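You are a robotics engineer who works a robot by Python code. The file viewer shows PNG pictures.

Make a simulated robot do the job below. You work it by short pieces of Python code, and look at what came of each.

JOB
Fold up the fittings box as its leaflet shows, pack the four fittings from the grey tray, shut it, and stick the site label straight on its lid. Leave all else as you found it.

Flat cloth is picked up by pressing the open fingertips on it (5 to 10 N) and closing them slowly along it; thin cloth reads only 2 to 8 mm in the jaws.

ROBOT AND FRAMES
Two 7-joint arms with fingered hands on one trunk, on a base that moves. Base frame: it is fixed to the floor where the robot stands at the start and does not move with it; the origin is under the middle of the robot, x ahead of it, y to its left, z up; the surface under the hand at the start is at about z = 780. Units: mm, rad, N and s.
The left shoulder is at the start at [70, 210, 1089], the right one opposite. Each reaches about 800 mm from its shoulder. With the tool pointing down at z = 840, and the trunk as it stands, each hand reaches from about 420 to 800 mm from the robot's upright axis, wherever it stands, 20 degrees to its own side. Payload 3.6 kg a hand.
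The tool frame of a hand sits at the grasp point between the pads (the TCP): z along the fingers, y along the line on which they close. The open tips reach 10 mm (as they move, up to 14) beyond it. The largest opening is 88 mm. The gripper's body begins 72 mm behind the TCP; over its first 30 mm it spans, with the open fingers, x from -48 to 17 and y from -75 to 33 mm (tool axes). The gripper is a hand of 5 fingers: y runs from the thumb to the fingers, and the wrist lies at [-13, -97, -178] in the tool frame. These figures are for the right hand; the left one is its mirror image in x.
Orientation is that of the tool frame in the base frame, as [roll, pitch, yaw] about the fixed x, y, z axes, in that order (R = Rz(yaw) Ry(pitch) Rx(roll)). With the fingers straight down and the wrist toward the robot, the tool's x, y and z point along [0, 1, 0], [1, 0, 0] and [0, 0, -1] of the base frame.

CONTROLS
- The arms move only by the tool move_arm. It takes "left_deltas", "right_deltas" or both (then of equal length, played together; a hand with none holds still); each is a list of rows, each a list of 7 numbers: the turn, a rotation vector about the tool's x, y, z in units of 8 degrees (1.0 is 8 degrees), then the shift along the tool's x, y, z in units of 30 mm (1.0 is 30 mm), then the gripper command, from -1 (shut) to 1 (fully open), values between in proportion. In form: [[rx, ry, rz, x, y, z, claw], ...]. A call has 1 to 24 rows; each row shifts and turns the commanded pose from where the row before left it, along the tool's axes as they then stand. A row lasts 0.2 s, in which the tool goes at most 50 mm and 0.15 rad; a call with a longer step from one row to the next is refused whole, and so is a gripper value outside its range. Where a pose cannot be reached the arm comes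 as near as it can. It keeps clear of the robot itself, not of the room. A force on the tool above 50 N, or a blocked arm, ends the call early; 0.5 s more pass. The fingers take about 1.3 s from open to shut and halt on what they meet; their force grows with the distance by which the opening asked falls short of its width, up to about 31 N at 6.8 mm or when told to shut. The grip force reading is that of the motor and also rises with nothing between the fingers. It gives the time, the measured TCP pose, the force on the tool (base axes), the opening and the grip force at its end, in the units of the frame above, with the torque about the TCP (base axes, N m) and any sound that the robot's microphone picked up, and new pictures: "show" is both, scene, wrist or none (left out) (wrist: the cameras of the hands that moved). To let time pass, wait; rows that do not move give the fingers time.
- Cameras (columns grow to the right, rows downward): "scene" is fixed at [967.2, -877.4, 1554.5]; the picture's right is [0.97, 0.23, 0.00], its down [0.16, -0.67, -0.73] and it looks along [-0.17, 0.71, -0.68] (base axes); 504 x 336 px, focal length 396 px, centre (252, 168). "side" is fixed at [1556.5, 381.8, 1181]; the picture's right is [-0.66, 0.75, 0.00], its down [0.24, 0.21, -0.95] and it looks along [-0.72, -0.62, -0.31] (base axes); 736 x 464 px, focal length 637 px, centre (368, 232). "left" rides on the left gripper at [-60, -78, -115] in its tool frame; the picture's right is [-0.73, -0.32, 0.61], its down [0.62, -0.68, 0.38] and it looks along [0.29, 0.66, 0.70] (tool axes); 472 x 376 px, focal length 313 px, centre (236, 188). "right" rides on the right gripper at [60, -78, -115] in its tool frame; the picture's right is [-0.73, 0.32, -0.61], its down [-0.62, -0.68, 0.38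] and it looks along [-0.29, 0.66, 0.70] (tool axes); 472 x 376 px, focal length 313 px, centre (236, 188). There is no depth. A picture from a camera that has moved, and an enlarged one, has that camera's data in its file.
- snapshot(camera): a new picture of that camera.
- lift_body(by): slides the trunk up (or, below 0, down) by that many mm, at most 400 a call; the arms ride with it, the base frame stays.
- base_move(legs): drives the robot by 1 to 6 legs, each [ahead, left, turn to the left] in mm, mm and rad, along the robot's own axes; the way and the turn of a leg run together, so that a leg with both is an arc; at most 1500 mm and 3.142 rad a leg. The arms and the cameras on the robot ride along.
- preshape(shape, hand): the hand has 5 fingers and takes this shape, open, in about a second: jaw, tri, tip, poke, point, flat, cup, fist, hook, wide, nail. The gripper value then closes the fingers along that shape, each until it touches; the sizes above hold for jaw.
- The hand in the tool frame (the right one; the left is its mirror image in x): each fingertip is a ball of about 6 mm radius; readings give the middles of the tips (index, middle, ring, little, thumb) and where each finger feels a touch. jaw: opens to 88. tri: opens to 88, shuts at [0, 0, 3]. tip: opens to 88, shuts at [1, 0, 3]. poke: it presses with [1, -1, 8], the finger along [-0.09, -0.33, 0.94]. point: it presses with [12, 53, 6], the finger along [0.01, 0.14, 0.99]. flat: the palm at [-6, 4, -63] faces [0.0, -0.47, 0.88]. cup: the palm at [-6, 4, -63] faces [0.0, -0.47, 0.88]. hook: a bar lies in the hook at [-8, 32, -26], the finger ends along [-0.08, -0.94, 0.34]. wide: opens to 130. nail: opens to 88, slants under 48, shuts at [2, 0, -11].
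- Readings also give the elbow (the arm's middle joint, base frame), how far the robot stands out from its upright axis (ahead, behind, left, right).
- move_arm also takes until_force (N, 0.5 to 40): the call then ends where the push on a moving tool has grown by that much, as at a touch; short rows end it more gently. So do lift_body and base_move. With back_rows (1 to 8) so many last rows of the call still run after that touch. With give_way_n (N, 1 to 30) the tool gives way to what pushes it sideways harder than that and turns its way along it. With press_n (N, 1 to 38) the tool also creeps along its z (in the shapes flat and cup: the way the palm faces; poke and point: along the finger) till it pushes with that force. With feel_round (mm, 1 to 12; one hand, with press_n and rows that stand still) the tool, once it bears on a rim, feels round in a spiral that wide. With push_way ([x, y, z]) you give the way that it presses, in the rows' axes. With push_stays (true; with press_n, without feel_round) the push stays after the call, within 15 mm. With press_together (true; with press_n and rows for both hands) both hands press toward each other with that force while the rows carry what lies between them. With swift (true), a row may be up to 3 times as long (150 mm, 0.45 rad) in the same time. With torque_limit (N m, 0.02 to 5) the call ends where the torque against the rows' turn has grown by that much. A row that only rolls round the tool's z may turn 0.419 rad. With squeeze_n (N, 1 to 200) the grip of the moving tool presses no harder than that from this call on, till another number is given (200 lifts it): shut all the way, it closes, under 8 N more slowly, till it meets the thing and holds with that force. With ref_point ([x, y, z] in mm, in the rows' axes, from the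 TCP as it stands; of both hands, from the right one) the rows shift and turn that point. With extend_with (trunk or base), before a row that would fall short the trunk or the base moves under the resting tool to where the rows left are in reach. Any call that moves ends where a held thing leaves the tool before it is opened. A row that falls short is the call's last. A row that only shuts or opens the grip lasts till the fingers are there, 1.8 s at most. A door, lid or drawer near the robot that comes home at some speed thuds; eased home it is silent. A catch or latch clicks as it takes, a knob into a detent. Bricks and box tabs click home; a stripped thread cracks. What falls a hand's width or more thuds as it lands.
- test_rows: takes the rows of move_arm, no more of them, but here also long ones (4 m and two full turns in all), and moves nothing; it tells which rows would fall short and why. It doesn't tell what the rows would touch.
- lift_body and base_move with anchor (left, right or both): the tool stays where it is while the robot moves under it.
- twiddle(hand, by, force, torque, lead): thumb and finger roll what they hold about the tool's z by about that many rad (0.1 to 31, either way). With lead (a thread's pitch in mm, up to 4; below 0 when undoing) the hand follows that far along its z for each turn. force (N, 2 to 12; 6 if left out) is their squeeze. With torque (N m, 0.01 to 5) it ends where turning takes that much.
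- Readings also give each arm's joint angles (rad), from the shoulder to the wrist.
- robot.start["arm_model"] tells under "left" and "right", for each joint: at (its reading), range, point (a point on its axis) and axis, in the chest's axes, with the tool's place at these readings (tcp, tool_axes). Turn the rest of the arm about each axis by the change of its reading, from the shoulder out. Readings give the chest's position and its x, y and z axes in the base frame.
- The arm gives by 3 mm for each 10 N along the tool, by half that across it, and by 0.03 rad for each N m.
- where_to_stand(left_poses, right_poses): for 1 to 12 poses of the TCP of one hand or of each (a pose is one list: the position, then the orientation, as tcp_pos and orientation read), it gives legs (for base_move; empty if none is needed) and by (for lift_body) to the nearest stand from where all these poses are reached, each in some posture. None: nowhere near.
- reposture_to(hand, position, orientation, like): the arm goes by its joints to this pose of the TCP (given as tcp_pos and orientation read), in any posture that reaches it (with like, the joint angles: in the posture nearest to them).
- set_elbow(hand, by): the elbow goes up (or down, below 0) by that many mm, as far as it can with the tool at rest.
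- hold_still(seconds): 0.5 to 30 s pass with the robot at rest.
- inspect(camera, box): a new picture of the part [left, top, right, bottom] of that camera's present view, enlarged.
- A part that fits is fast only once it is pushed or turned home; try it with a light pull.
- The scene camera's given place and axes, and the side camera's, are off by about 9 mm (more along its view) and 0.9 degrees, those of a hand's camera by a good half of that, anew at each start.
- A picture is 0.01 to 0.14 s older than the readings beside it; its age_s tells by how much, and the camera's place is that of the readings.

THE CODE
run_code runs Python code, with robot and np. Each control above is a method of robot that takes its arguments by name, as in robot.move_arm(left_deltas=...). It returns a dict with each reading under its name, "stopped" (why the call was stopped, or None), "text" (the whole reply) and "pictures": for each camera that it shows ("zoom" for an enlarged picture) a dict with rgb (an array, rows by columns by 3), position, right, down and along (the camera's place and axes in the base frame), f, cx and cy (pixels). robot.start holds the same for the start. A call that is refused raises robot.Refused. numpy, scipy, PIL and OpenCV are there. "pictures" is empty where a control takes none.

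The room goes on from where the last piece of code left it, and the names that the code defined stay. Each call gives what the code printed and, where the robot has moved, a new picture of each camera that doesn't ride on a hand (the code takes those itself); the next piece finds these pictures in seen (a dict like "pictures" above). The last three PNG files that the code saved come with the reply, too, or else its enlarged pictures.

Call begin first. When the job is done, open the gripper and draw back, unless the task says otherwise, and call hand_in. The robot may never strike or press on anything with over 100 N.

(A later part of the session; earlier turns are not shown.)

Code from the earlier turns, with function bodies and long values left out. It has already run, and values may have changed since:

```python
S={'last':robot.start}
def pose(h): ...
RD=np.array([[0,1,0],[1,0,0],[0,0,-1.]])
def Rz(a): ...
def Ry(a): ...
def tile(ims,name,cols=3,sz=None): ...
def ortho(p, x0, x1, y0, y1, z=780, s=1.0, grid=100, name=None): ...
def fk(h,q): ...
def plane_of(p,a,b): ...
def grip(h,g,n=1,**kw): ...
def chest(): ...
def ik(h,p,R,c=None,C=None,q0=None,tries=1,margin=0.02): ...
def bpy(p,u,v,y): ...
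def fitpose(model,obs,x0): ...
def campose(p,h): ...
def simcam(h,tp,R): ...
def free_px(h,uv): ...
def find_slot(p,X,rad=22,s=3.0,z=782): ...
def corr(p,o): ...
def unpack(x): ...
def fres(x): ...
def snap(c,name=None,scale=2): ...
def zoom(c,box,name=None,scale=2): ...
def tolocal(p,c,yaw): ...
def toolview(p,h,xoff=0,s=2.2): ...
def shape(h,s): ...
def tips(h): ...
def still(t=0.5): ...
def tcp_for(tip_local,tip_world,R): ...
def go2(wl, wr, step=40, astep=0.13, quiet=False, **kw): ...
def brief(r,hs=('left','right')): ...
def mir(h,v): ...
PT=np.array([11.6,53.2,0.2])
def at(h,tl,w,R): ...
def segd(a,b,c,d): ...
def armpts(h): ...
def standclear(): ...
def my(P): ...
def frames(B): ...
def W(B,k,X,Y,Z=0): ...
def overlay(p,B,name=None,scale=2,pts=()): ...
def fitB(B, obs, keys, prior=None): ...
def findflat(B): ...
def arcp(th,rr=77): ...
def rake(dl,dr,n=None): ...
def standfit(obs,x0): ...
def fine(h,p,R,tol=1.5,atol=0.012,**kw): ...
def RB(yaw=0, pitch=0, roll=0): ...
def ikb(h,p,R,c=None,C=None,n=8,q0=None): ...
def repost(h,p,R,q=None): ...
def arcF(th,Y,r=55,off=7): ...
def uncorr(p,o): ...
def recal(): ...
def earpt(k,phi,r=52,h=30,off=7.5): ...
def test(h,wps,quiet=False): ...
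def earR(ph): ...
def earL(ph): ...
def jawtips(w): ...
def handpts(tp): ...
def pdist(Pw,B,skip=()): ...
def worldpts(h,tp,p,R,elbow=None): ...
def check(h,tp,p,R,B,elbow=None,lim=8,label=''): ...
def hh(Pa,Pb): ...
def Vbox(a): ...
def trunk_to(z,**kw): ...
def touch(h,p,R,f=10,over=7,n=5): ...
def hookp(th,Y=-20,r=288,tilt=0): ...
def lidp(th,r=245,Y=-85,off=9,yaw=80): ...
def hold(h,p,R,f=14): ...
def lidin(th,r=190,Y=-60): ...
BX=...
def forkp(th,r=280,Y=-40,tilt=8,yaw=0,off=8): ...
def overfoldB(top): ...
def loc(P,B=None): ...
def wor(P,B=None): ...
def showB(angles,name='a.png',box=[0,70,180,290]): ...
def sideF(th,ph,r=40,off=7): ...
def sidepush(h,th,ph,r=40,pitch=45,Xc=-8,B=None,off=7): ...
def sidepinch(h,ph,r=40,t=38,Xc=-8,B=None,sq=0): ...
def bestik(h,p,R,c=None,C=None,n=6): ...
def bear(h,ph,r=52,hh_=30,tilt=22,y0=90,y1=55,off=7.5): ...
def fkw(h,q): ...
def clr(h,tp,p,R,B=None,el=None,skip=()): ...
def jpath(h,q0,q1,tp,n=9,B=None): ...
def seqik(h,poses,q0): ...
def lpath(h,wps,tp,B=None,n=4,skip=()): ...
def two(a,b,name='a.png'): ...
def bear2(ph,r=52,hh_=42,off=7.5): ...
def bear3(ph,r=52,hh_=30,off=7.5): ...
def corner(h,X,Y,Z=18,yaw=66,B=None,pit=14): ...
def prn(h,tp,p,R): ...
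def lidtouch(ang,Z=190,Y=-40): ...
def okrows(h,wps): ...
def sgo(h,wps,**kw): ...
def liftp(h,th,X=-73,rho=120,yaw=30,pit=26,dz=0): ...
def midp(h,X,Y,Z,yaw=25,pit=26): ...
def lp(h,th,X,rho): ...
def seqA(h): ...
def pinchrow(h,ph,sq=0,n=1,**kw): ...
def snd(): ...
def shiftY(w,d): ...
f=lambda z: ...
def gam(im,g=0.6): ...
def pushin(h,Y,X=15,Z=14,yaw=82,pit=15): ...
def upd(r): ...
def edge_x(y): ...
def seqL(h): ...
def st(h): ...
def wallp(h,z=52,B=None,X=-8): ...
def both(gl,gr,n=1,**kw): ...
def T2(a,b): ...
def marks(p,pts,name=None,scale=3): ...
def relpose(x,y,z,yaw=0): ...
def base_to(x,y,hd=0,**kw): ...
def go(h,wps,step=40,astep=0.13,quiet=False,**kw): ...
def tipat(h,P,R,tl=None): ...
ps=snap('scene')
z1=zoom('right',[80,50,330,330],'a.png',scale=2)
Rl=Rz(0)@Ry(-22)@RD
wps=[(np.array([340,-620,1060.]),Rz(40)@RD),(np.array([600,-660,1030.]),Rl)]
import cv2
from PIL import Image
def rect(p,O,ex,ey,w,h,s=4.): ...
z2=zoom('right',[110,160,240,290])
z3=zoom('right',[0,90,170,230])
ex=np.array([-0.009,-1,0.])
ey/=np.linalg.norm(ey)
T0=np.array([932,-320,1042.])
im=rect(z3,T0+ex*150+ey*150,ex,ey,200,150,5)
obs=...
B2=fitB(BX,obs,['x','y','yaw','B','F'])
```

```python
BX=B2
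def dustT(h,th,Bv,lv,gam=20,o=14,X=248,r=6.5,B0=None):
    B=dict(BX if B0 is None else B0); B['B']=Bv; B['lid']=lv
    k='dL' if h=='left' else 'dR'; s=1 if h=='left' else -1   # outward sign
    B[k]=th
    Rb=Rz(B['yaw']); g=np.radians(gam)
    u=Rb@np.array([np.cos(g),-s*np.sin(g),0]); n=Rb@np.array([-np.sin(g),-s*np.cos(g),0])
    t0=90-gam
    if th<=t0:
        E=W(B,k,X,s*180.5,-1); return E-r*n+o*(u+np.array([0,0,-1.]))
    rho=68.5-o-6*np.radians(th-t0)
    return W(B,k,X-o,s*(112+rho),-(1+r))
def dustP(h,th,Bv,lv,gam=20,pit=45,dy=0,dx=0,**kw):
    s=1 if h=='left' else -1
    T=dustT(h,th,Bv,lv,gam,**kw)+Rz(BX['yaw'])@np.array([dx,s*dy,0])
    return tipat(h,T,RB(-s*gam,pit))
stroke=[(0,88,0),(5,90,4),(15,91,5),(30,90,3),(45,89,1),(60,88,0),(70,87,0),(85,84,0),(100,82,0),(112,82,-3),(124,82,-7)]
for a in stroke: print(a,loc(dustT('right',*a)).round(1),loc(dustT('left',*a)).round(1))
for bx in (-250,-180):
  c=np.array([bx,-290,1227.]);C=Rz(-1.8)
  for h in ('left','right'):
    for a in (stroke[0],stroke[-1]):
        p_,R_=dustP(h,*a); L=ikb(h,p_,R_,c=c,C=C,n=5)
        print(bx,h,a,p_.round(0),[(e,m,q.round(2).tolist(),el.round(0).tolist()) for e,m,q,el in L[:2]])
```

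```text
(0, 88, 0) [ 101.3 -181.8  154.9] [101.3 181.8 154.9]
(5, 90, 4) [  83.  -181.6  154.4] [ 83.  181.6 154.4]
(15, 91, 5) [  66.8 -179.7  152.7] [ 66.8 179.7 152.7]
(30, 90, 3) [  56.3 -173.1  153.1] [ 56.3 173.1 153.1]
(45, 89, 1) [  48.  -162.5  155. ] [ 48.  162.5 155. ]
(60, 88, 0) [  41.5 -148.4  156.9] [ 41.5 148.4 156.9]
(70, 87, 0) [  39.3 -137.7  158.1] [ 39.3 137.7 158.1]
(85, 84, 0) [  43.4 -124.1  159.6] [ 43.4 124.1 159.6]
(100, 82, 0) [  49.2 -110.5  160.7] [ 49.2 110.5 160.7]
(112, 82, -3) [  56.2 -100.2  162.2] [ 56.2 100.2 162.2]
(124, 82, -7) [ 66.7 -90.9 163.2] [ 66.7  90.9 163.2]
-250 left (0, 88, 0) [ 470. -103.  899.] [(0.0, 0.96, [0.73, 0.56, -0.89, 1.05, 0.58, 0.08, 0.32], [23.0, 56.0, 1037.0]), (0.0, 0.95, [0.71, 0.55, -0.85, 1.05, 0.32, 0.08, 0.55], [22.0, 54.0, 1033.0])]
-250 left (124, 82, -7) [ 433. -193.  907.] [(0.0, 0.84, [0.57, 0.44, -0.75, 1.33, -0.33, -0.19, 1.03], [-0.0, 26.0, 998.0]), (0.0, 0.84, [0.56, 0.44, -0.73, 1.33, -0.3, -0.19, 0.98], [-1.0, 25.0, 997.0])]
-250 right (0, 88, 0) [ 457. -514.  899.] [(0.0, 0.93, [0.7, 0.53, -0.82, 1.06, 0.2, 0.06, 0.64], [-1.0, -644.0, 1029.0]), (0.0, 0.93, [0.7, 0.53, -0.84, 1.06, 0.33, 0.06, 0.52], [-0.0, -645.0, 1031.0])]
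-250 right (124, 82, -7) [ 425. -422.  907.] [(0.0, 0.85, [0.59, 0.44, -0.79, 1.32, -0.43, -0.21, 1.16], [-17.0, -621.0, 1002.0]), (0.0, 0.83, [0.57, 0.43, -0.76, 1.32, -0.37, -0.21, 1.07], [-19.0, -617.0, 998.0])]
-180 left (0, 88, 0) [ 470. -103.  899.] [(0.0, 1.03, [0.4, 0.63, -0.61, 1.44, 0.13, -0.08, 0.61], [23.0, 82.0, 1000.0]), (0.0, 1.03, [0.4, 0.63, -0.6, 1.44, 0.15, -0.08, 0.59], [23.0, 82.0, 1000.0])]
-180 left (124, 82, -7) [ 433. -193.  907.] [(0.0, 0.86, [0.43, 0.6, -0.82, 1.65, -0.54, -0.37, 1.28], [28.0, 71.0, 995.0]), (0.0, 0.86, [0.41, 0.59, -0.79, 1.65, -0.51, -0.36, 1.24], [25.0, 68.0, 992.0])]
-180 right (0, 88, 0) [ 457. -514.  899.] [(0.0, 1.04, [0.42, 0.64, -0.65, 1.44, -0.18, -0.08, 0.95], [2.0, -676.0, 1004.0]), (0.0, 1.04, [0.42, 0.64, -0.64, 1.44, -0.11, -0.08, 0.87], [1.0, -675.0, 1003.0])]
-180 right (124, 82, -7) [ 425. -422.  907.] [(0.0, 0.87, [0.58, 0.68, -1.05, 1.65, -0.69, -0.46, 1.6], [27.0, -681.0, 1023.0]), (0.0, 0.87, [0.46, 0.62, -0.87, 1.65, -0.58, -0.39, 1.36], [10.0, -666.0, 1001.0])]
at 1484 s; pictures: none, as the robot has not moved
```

```python
pR,RR=dustP('right',0,88,0,pit=48,dy=45,dx=-30); pL,RL=dustP('left',0,88,0,pit=48,dy=45,dx=-30)
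r=sgo('right',[(np.array([500,-660,1000.]),RR)],step=35)
shape('right','point'); shape('left','point')
r=base_to(-150,-295,-1.8)
print(S['last']['robot x, y, heading'],S['last']['chest position'],pose('right')[0],pose('left')[0])
pL2=pL+[-40,0,60]
L=ikb('left',pL2,RL,n=5,q0=np.array([0.4,0.63,-0.7,1.6,-0.2,-0.3,0.9])); 
for e,m,q,el in L: print(e,m,q.round(2),el.round(0))
qL=ik('left',pL2,RL,q0=np.array([0.4,0.63,-0.7,1.6,-0.2,-0.3,0.9]))[1]; print(qL)
jpath('left',S['last']['left_joint angles'],qL,'point',B=BX)
```

```text
t=1486.2 stop=-
  right p=[ 498.2 -659.1  999.5] o=[2.307 0.003 1.884] F=[ 0.  -0.5  0. ] w=32.6 gf=0.1
base None [-151.3, -294.2, -0.032]
[-151.3, -294.2, -0.032] [-150.1, -293.5, 1224.0] [ 432.5 -621.2  999.7] [ 222.7   70.3 1215. ]
0.0 0.59 [-0.01  0.88 -0.28  1.93  0.   -0.14  0.83] [ -43.  144. 1021.]
0.0 0.59 [ 0.03  0.96 -0.39  1.93 -0.51 -0.17  1.41] [ -34.  158. 1040.]
0.0 0.59 [-0.02  0.87 -0.27  1.93  0.07 -0.14  0.75] [ -44.  142. 1019.]
0.0 0.59 [-0.07  0.4   0.11  1.93  1.1  -0.49 -0.64] [-61.  37. 942.]
0.0 0.59 [-0.04  0.79 -0.2   1.93  0.52 -0.17  0.24] [ -50.  128. 1003.]
[-0.003  0.898 -0.311  1.927 -0.153 -0.144  0.998]
  0.00 [ 221.   70. 1216.] [-248.  162. 1290.] ('tuck', 388, 0, 999)
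  0.12 [ 258.   44. 1190.] [-193.  190. 1300.] ('tuck', 329, 0, 999)
  0.25 [ 292.   14. 1162.] [-137.  209. 1292.] ('tuck', 273, 0, 408)
  0.38 [ 322.  -17. 1134.] [ -86.  220. 1268.] ('tuck', 221, 0, 356)
  0.50 [ 348.  -47. 1106.] [ -45.  222. 1229.] ('tuck', 175, 0, 328)
  0.62 [ 370.  -70. 1077.] [ -19.  215. 1181.] ('tuck', 138, 0, 299)
  0.75 [ 388.  -81. 1046.] [  -9.  200. 1127.] ('tuck', 111, 0, 267)
  0.88 [ 401.  -78. 1008.] [ -17.  177. 1074.] ('dL', 84, 0, 228)
  1.00 [403. -58. 957.] [ -41.  148. 1026.] ('dL', 65, 0, 179)
at 1491 s; pictures: scene, side
```

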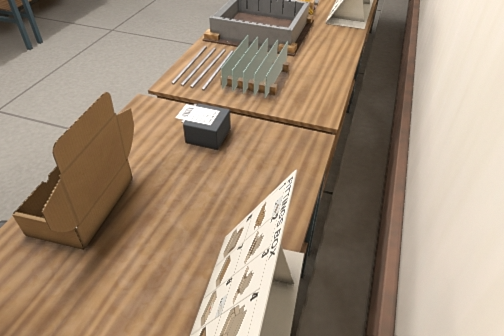

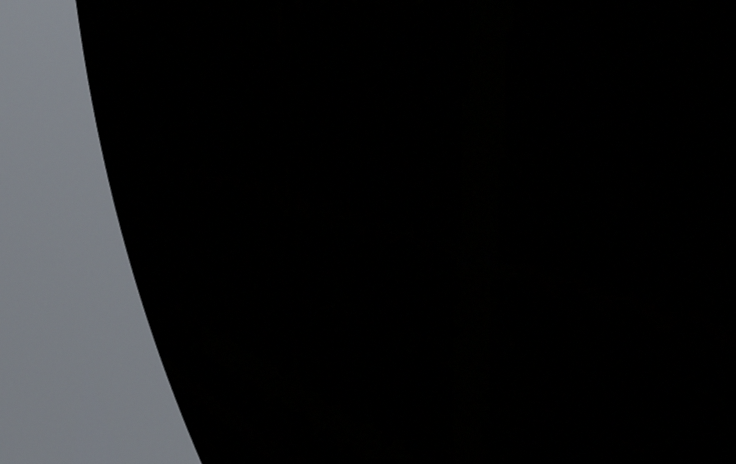

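```python
qL=ik('left',pL2,RL,q0=np.array([0.2,0.6,-0.5,1.9,-0.3,-0.45,1.0]))[1]; print(qL)
repost('left',pL2,RL,qL)
pR2=pR+[-40,0,60]
qR=ik('right',pR2,RR,q0=np.array([0.2,0.6,-0.5,1.9,-0.3,-0.45,1.0]))[1]; print(qR,S['last']['right_joint angles'])
jpath('right',S['last']['right_joint angles'],qR,'point',B=BX)
```

```text
[ 0.003  0.909 -0.324  1.927 -0.225 -0.147  1.079]
t=1494.4 stop=-
  left p=[403.8 -59.1 957.4] o=[2.309 0.    1.19 ] F=[ 0.5 -0.3  0.5] w=0.1 gf=0.0
   q [-0.007, 0.902, -0.307, 1.937, -0.141, -0.155, 0.988] elbow [-40.8, 149.2, 1027.0]
[ 0.025  0.898 -0.349  1.93  -0.228 -0.163  1.073] [0.368, 1.157, -0.656, 1.792, -0.824, -0.166, 1.976]
  0.00 [ 430. -622. 1001.] [ -28. -782. 1102.] ('dR', 120, 0, 217)
  0.12 [ 426. -610.  994.] [ -30. -778. 1092.] ('dR', 107, 0, 211)
  0.25 [ 422. -600.  988.] [ -33. -773. 1082.] ('dR', 95, 0, 204)
  0.38 [ 417. -590.  982.] [ -36. -768. 1072.] ('dR', 85, 0, 198)
  0.50 [ 412. -581.  976.] [ -41. -763. 1062.] ('dR', 77, 0, 193)
  0.62 [ 406. -574.  971.] [ -46. -758. 1052.] ('dR', 71, 0, 188)
  0.75 [ 400. -567.  966.] [ -52. -752. 1043.] ('dR', 68, 0, 183)
  0.88 [ 394. -562.  961.] [ -59. -747. 1034.] ('dR', 66, 0, 178)
  1.00 [ 388. -557.  957.] [ -66. -741. 1026.] ('dR', 67, 0, 174)
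at 1494 s; pictures: scene, side
```

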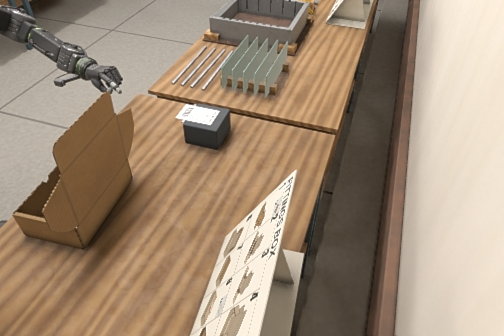

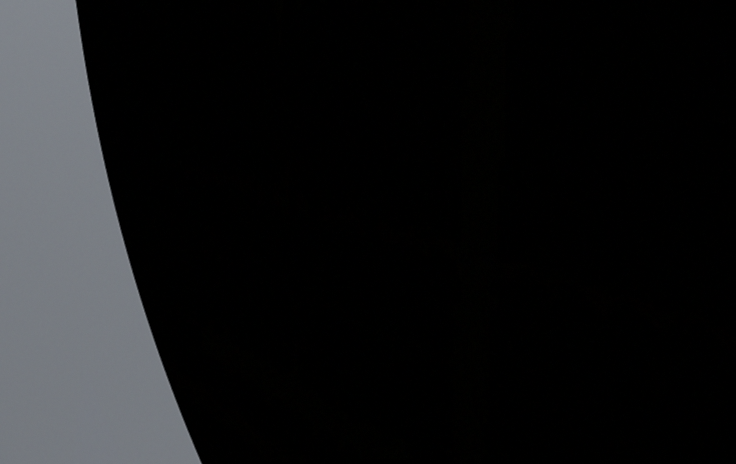

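```python
repost('right',pR2,RR,qR)
wl=[dustP('left',0,88,0,pit=48,dy=35,dx=-10),dustP('left',0,88,0,pit=48,dy=14)]
wr=[dustP('right',0,88,0,pit=48,dy=35,dx=-10),dustP('right',0,88,0,pit=48,dy=14)]
r=go2(wl,wr,step=15)
for h,w_ in (('left',wl),('right',wr)):
    fine(h,*w_[-1]); print(h,loc(tips(h)[0]).round(1),loc(tips(h)[4]).round(1),S['last'][h+'_joint angles'])
cl=snap('left');cr=snap('right');cs=snap('scene')
overlay(cl,BX,'a.png',pts=[tips('left')[0]]);overlay(cr,BX,'b.png',pts=[tips('right')[0]])
```

```text
t=1495.8 stop=-
  right p=[ 387.6 -557.7  957.4] o=[2.304 0.    1.89 ] F=[0.7 0.3 0.3] w=0.2 gf=0.0
   q [0.017, 0.908, -0.347, 1.939, -0.26, -0.164, 1.11] elbow [-67.2, -739.6, 1027.9]
t=1497.9 stop=-
  left p=[472.1 -89.8 896.5] o=[2.298 0.    1.192] F=[-0.6  0.3  0.1] w=0.1 gf=0.0
  right p=[ 459.3 -525.   896.2] o=[2.304 0.    1.89 ] F=[ 0.3 -0.2  0.2] w=0.2 gf=0.0
left [100.4 195.4 155. ] [ 67.  204.2 148.4] [0.246, 0.656, -0.475, 1.552, -0.201, -0.017, 0.897]
right [ 102.5 -196.1  156.1] [  68.8 -204.8  152. ] [0.269, 0.646, -0.504, 1.552, -0.319, -0.047, 1.012]
at 1499 s; pictures: scene, side, a.png, b.png
```

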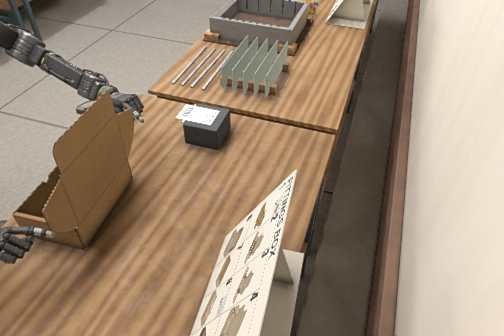

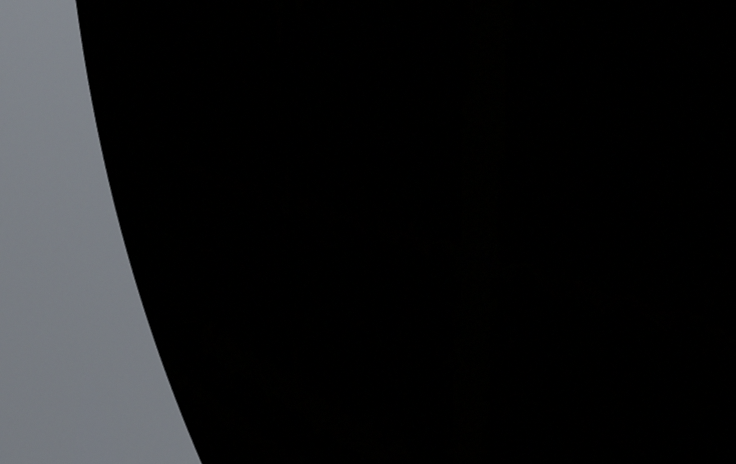

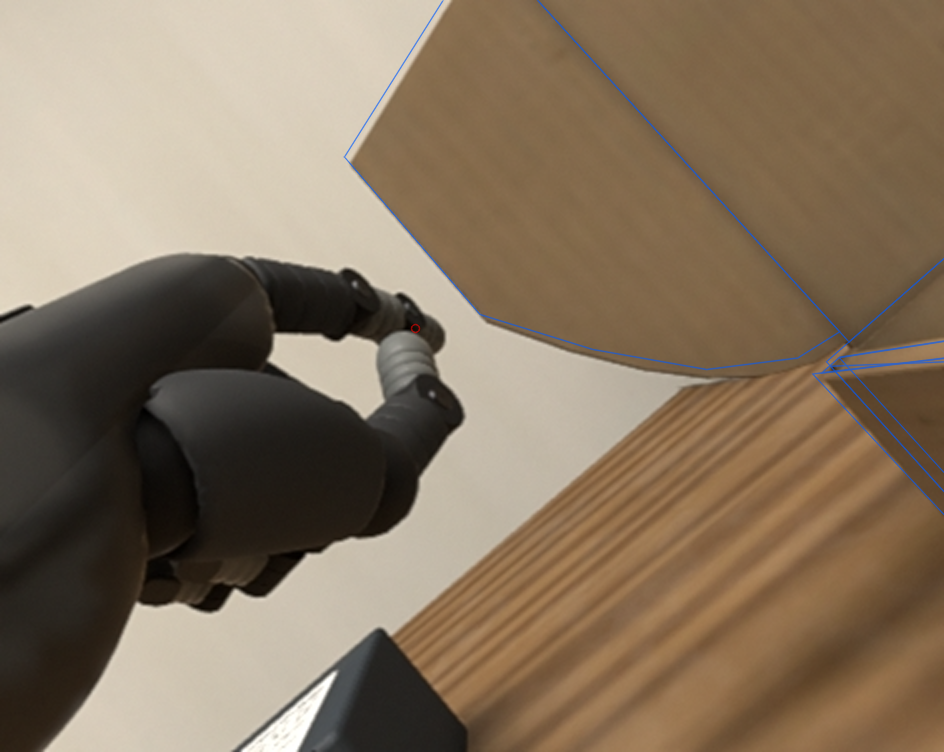

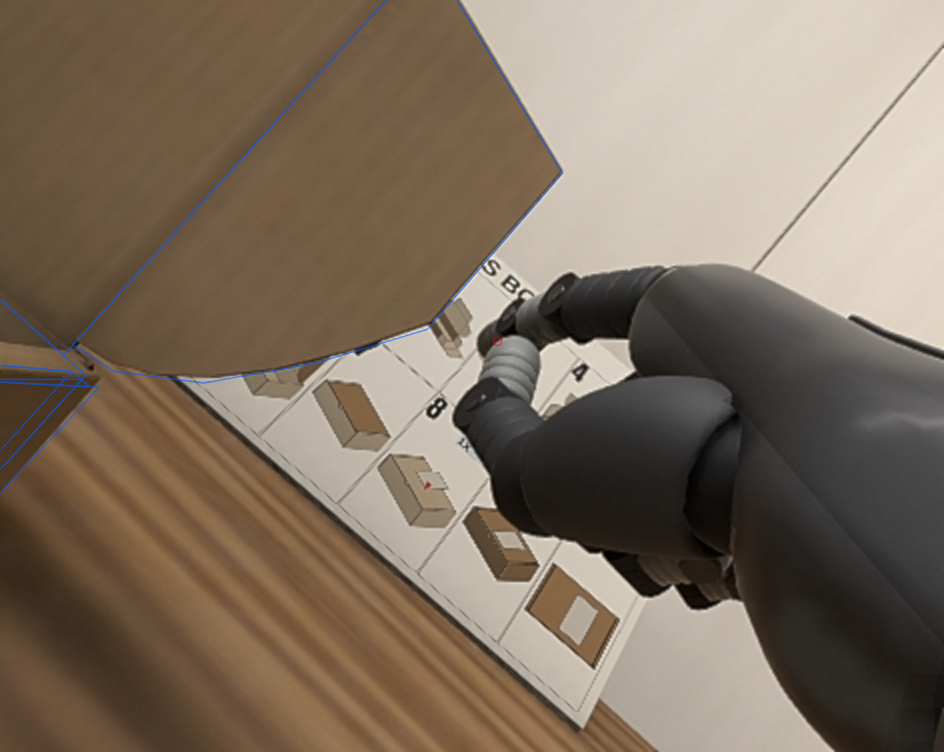

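```python
def dgo(seq,step=4,**kw):
    wl=[dustP('left',*a[:3],pit=48,dy=(a[3] if len(a)>3 else 0)) for a in seq]
    wr=[dustP('right',*a[:3],pit=48,dy=(a[3] if len(a)>3 else 0)) for a in seq]
    r=go2(wl,wr,step=step,quiet=True,**kw)
    r2=still(0.5)
    for h,w_ in (('left',wl),('right',wr)):
        print(h,'tip',loc(tips(h)[0]).round(1),'want',loc(w_[-1][0]+w_[-1][1]@(PT*[-1 if h=='left' else 1,1,1])).round(1),'F',r2[h+'_mean force'],'touch',r2.get(h+'_touch'))
    return r
def look3(B=None):
    global cl,cr,cs
    cl=snap('left');cr=snap('right');cs=snap('scene')
    B=BX if B is None else B
    overlay(cl,B,'a.png',pts=[tips('left')[0]]);overlay(cr,B,'b.png',pts=[tips('right')[0]])
dgo([(0,88,0,0.5)])
dgo([(3,89,2,-0.5),(6,90,4,-1),(15,91,5,-1),(22,91,4,-1)])
look3(dict(BX,B=91,lid=4,dL=22,dR=22))
```

```text
left tip [100.2 183.5 156.4] want [101.3 182.3 154.9] F [-0.2, 0.14, -0.45] touch None
right tip [  99.3 -183.3  151.4] want [ 101.3 -182.3  154.9] F [0.35, 0.18, 0.16] touch None
left tip [ 60.3 177.9 153.1] want [ 60.4 176.2 152.5] F [0.6, 4.68, 0.57] touch [[-15.8, 48.9, -19.3], None, None, None, None]
right tip [  59.1 -179.9  152.6] want [  60.4 -176.2  152.5] F [0.56, -5.17, 0.83] touch [[15.4, 51.1, -12.3], None, None, None, None]
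at 1504 s; pictures: scene, side, a.png, b.png
```

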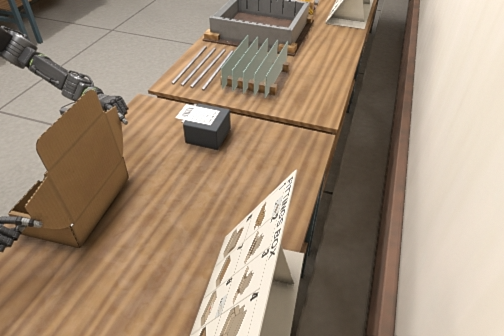

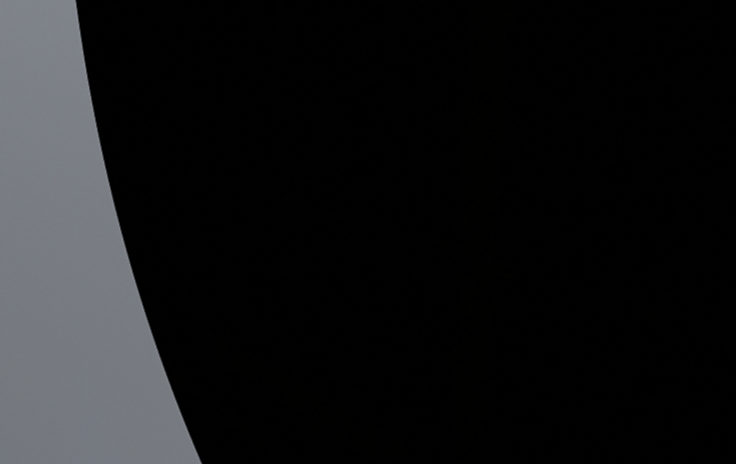

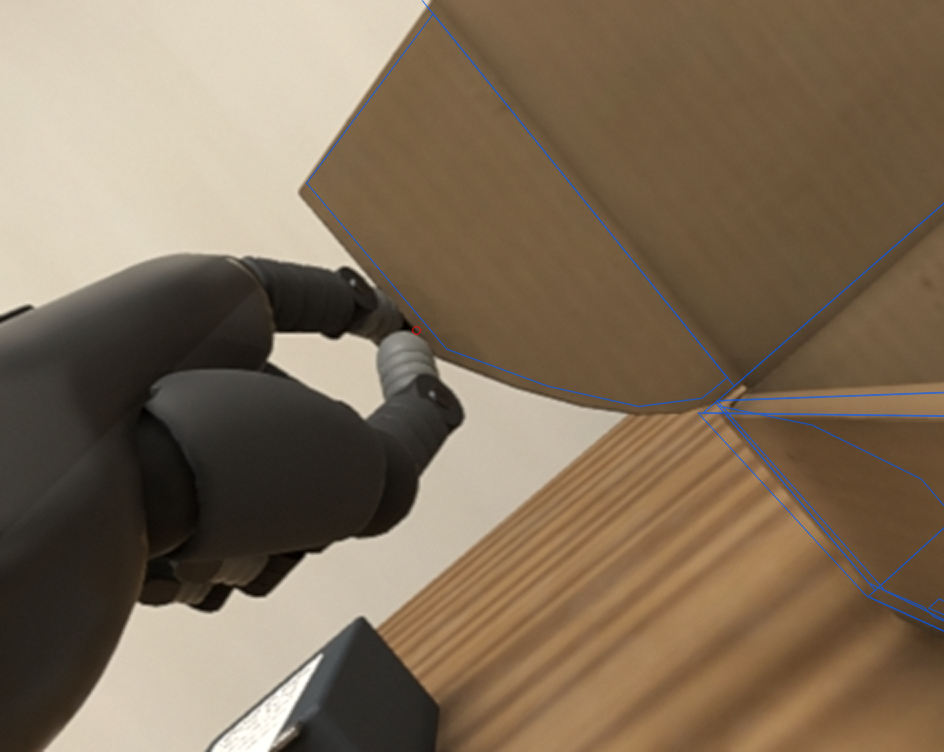

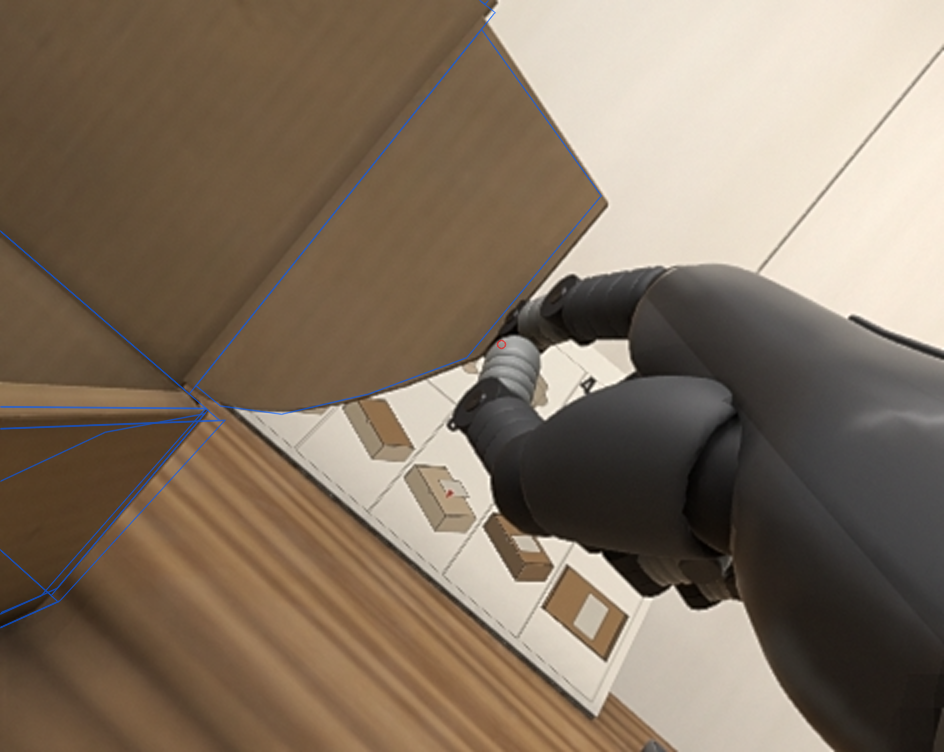

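```python
dgo([(30,90,3,-1.5),(38,89.5,2,-1.5),(45,89,1,-1.5),(52,88.5,0.5,-1.5),(60,88,0,-1.5),(70,87,0,-1.5)])
look3(dict(BX,B=87,lid=0,dL=70,dR=70))
```

```text
left tip [ 39.7 136.  155.2] want [ 39.3 136.2 158.1] F [-0.24, 2.86, -0.28] touch [[-15.7, 55.9, 3.0], None, None, None, None]
right tip [  38.  -133.   157.2] want [  39.3 -136.2  158.1] F [-0.5, -2.09, 0.44] touch [[15.7, 52.5, -11.0], None, None, None, None]
at 1508 s; pictures: scene, side, a.png, b.png
```

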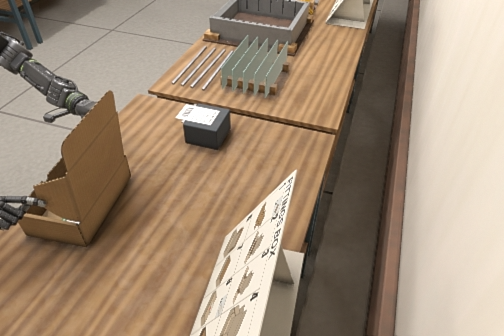

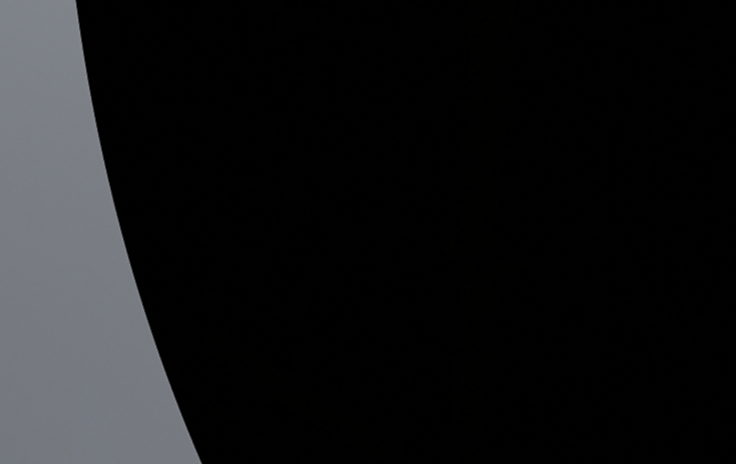

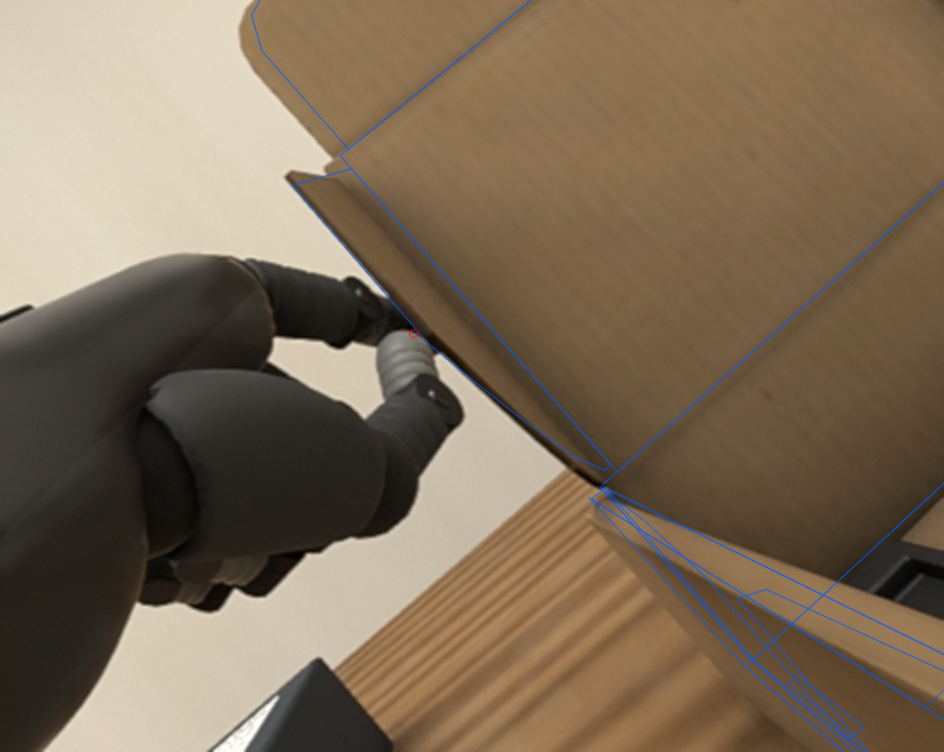

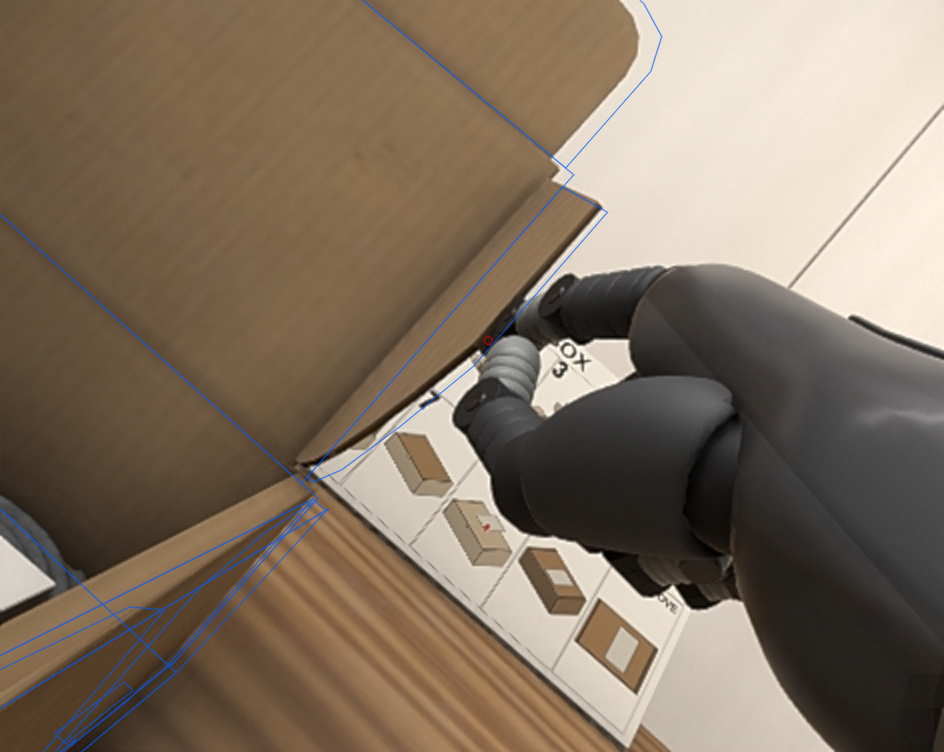

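```python
zs=zoom('scene',[0,80,170,260],'c.png',scale=2)
obs=[(cl,'lid',(310.5,112),(325/2,167/2)),(cl,'dL',(280,180.5),(288/2,174/2)),(cl,'SL',(80,201),(593/2,513/2)),
(cr,'lid',(310.5,-112),(559/2,171/2)),(cr,'dR',(280,-180.5),(602/2,207/2)),(cr,'dR',(160,-112),(299/2,464/2))]
B3=fitB(dict(BX,B=87,lid=0,dL=70,dR=70),obs,['y','dL','dR','lid'])
overlay(zs,B3,'d.png')
```

```text
{'y': -301.1, 'dL': 75.6, 'dR': 67.5, 'lid': -1.0} res mm [ 2.2  0.   1.4  1.3 -5.2 -2.1  1.2 -0.9 -0.3  0.3 -0.6  1. ]
at 1508 s; pictures: c.png, d.png
```

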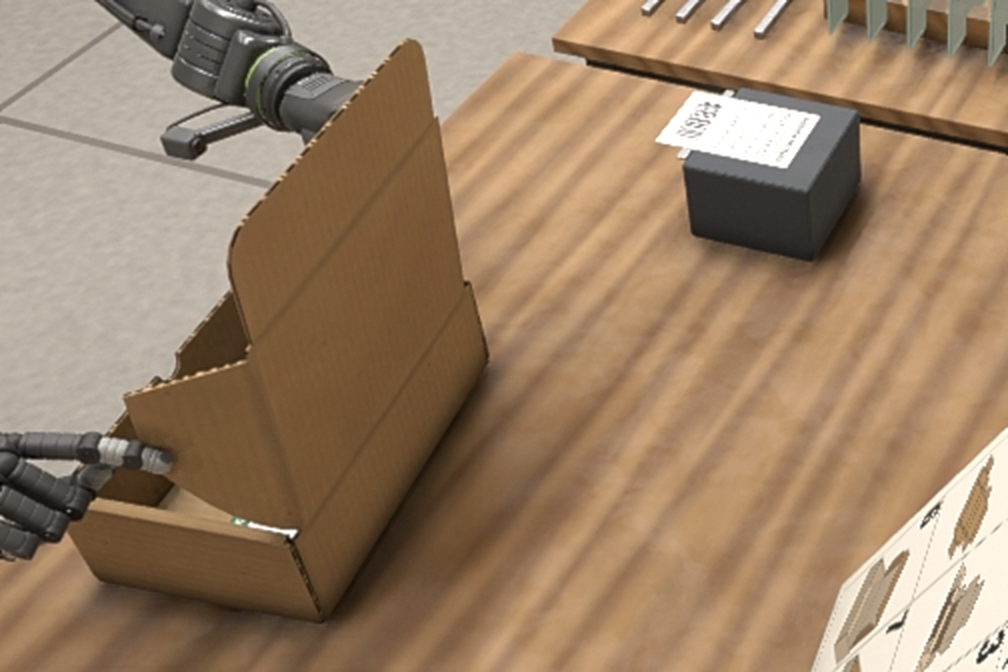

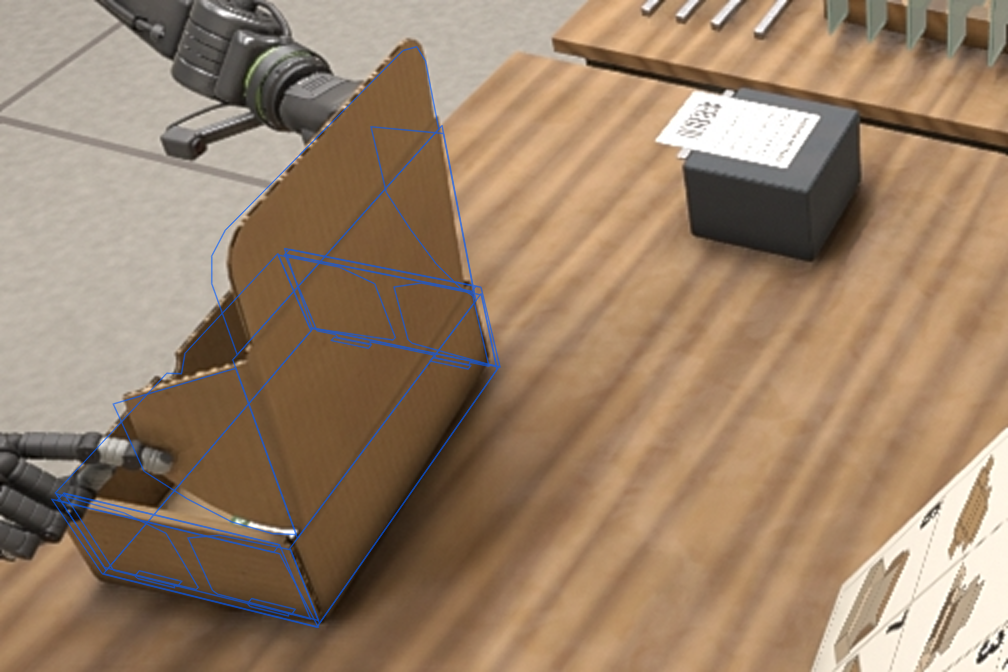

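```python
obs2=obs+[(zs,'base',(80,-123),(322/2,620/2)),(zs,'base',(80,123),(487/2,364/2)),(zs,'B',(156.5,-120),(295/2,540/2)),(zs,'B',(156.5,120),(469/2,283/2)),(zs,'lid',(310.5,-112),(246/2,349/2)),(zs,'lid',(310.5,112),(438/2,118/2)),(zs,'dR',(280,-180.5),(124/2,396/2)),(zs,'base',(-80,-124),(100/2,580/2))]
B3=fitB(B3,obs2,['x','y','yaw','dL','dR','lid','B'])
overlay(zs,B3,'d.png')
for h,k in (('left','dL'),('right','dR')):
    R_,t_=frames(B3)[k]; print(h,(R_.T@(tips(h)[0]-t_)).round(1))
```

```text
{'x': 389.0, 'y': -302.2, 'yaw': 1.0, 'dL': 75.0, 'dR': 69.2, 'lid': -2.5, 'B': 86.7} res mm [-1.2  0.4 -2.1 -2.  -4.7  1.3 -2.5 -0.8 -2.  -0.8 -2.5 -1.  -0.1  2.5  0.9 -1.8 -0.4  2.7  0.3  3.8 -0.1  4.4 -0.8  2.1 -0.5  2.3 -1.7  0.5]
left [230.6 155.4  -6.9]
right [ 231.2 -173.    -5.4]
at 1508 s; pictures: d.png
```

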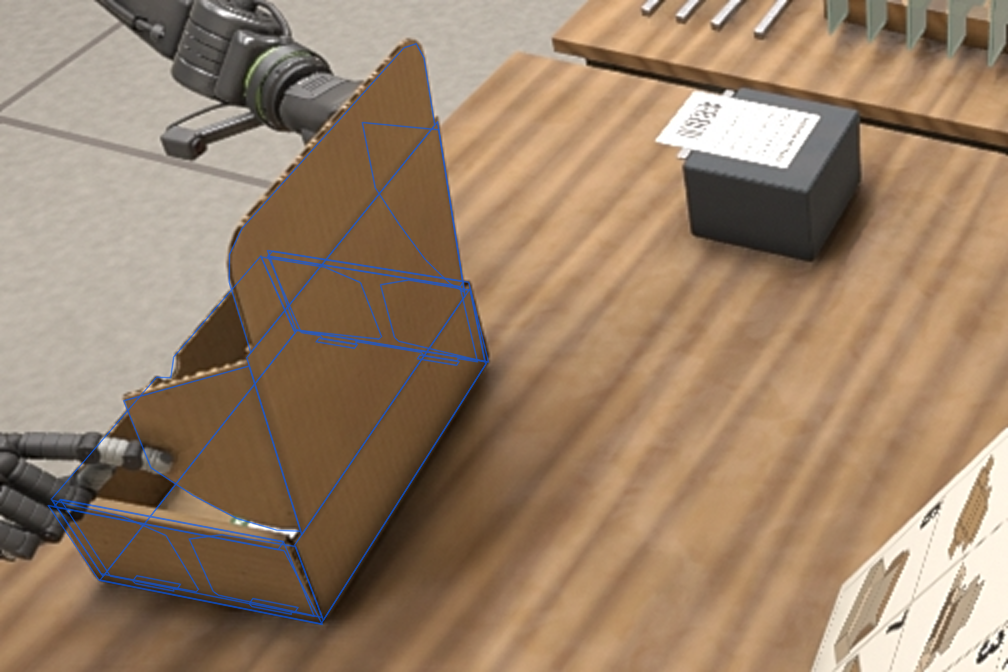

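```python
BX=dict(B3)
def faceT(h,th,Bv,lv,rho,X=231,r=6,B0=None):
    B=dict(BX if B0 is None else B0); B['B']=Bv; B['lid']=lv
    k='dL' if h=='left' else 'dR'; s=1 if h=='left' else -1; B[k]=th
    return W(B,k,X,s*(112+rho),-(1+r))
RH={'left':pose('left')[1],'right':pose('right')[1]}
def fgo(seqL,seqR,step=4,out=(0,0),**kw):
    wl=[tipat('left',faceT('left',*a),RH['left']) for a in seqL]; wr=[tipat('right',faceT('right',*a),RH['right']) for a in seqR]
    r=go2(wl,wr,step=step,quiet=True,**kw); r2=still(0.5)
    for h,w_ in (('left',wl),('right',wr)):
        print(h,'tip',loc(tips(h)[0]).round(1),'want',loc(w_[-1][0]+w_[-1][1]@(PT*[-1 if h=='left' else 1,1,1])).round(1),'F',r2[h+'_mean force'],'touch',r2.get(h+'_touch'))
    return r
print(loc(faceT('left',75,86.7,-2.5,44)),loc(tips('left')[0]),loc(faceT('right',69,86.7,-2.5,60)),loc(tips('right')[0]))
fgo([(85,86,-2.5,43),(95,85,-2.5,42),(103,84,-2.5,41)],[(82,86,-2.5,59),(93,85,-2.5,58),(103,84,-2.5,57)])
cs1=snap('scene')
fgo([(90,85,-2.5,42),(75,86,-2.5,44),(55,86,-2.5,48),(45,86,-2.5,52)],[(90,85,-2.5,58),(75,86,-2.5,60),(55,86,-2.5,60),(45,86,-2.5,58)],step=6)
look3(dict(BX,B=86,lid=-2,dL=70,dR=70))
zs=zoom('scene',[0,80,170,260]); overlay(zs,dict(BX,B=86,lid=-2,dL=70,dR=70),'c.png')
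```

```text
[ 50.509 130.15  155.602] [ 51.077 129.924 155.168] [  37.758 -140.037  156.897] [  36.211 -138.683  157.208]
left tip [ 56.  111.2 155.8] want [ 57.  109.6 156.9] F [0.08, 2.58, -0.61] touch [[-15.6, 57.0, 3.8], None, None, None, None]
right tip [  40.4 -105.9  158.1] want [  41.6 -106.   159.2] F [-0.53, -1.79, -0.27] touch [[16.1, 56.7, 4.7], None, None, None, None]
left tip [ 60.4 152.5 154.9] want [ 61.2 153.7 154.9] F [0.07, -0.06, 0.04] touch None
right tip [  57.8 -158.9  155.5] want [  57.  -158.   155.4] F [-0.09, -0.03, 0.56] touch None
at 1514 s; pictures: scene, side, a.png, b.png, c.png
```

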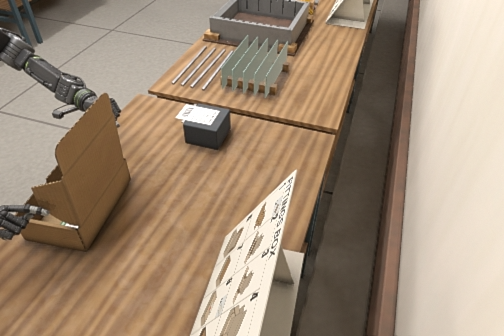

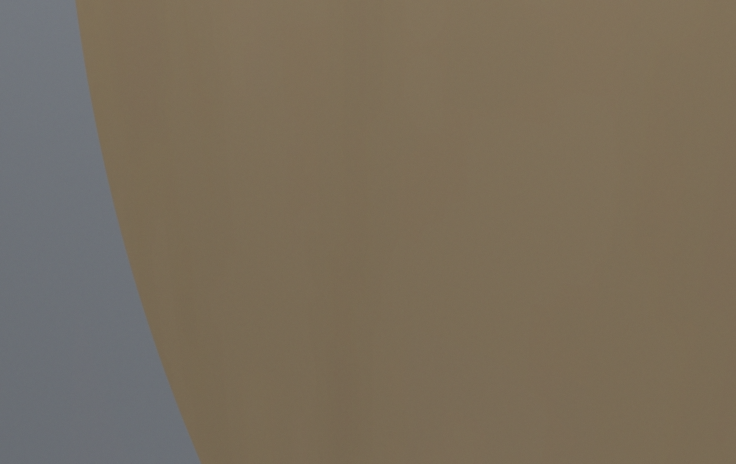

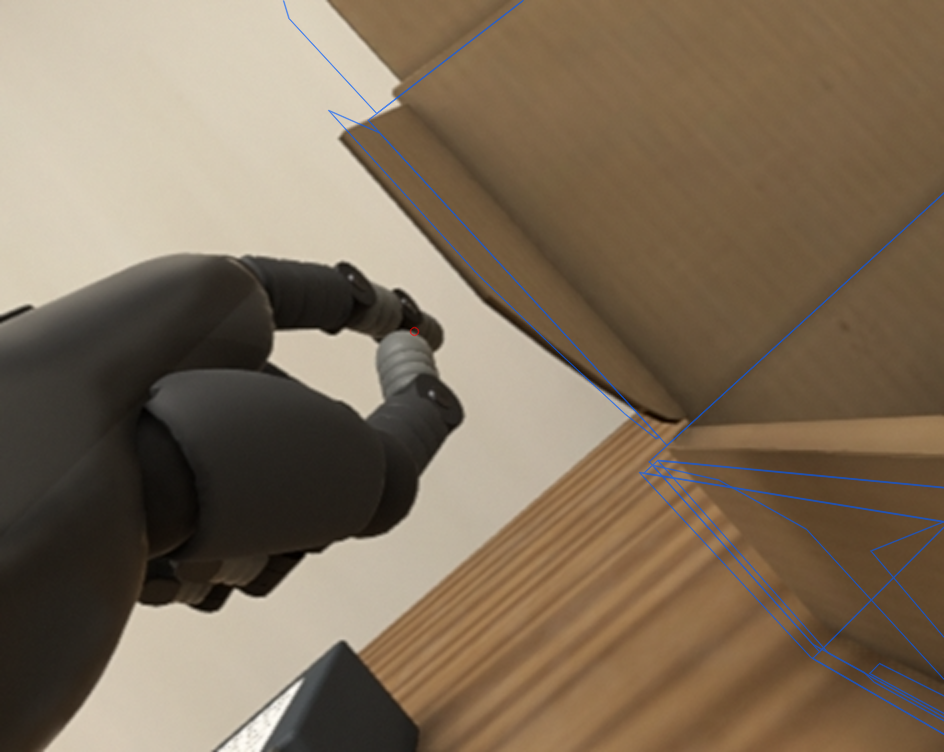

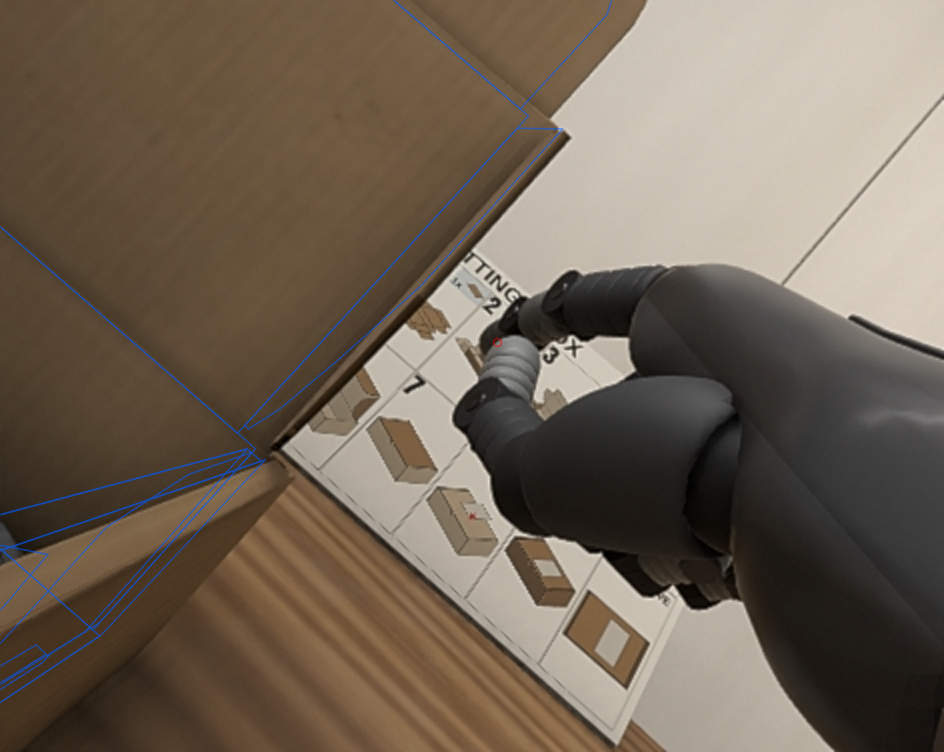

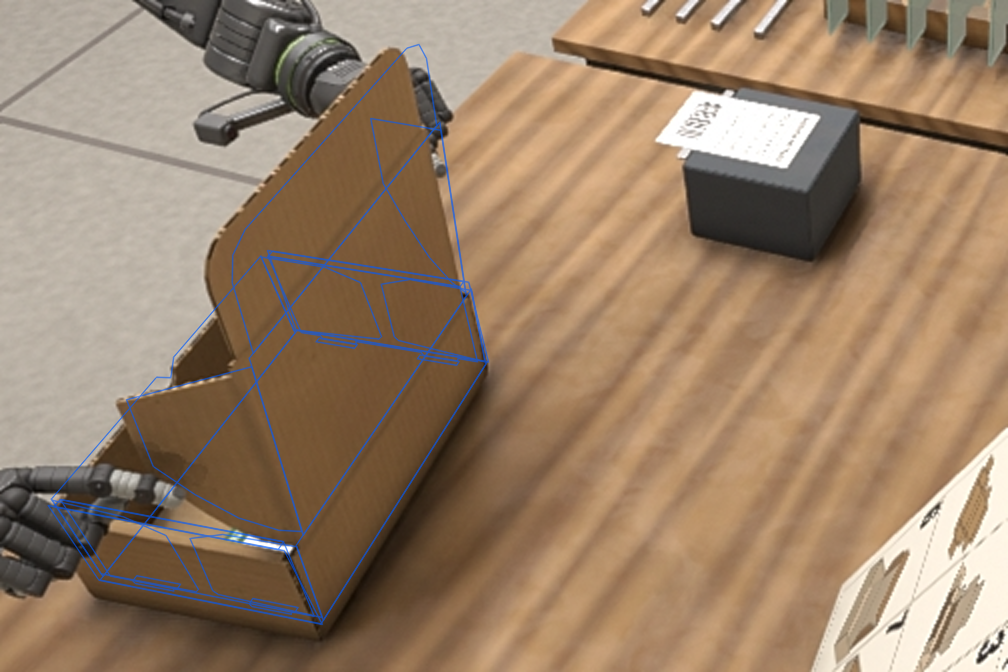

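```python
obs=[(cl,'lid',(310.5,112),(394/2,92/2)),(cl,'dL',(280,180.5),(339/2,138/2)),(cl,'dL',(160,112),(682/2,420/2)),(cl,'SL',(80,201),(670/2,453/2)),(cl,'dL',(224,180.5),(484/2,298/2)),
(cr,'dR',(280,-180.5),(570/2,137/2)),(cr,'dR',(160,-112),(272/2,450/2)),(cr,'SR',(80,-201),(292/2,477/2)),
(zs,'base',(80,-123),(322/2,636/2)),(zs,'base',(80,123),(486/2,376/2)),(zs,'B',(156.5,-120),(291/2,552/2)),(zs,'B',(156.5,120),(467/2,292/2)),(zs,'lid',(310.5,-112),(232/2,360/2)),(zs,'dR',(280,-180.5),(117/2,403/2)),(zs,'base',(-80,-124),(93/2,596/2))]
B3=fitB(dict(BX,dL=70,dR=70),obs,['x','y','yaw','dL','dR','lid','B'])
overlay(zs,B3,'c.png');overlay(cl,B3,'a.png');overlay(cr,B3,'b.png')
```

```text
{'x': 392.8, 'y': -312.7, 'yaw': 1.5, 'dL': 58.0, 'dR': 76.7, 'lid': 0.1, 'B': 86.8} res mm [-2.6  0.2 -2.5 -2.6 -0.9 -1.  -3.5 -0.6 -1.8 -0.8 -0.7 -0.6 -0.8 -2.3 -0.2  0.1 -0.9  1.2 -0.1 -3.6  0.9  4.  -0.2  4.1 -0.7  4.4 -0.5  0.9  0.  -0.2]
at 1514 s; pictures: c.png, a.png, b.png
```

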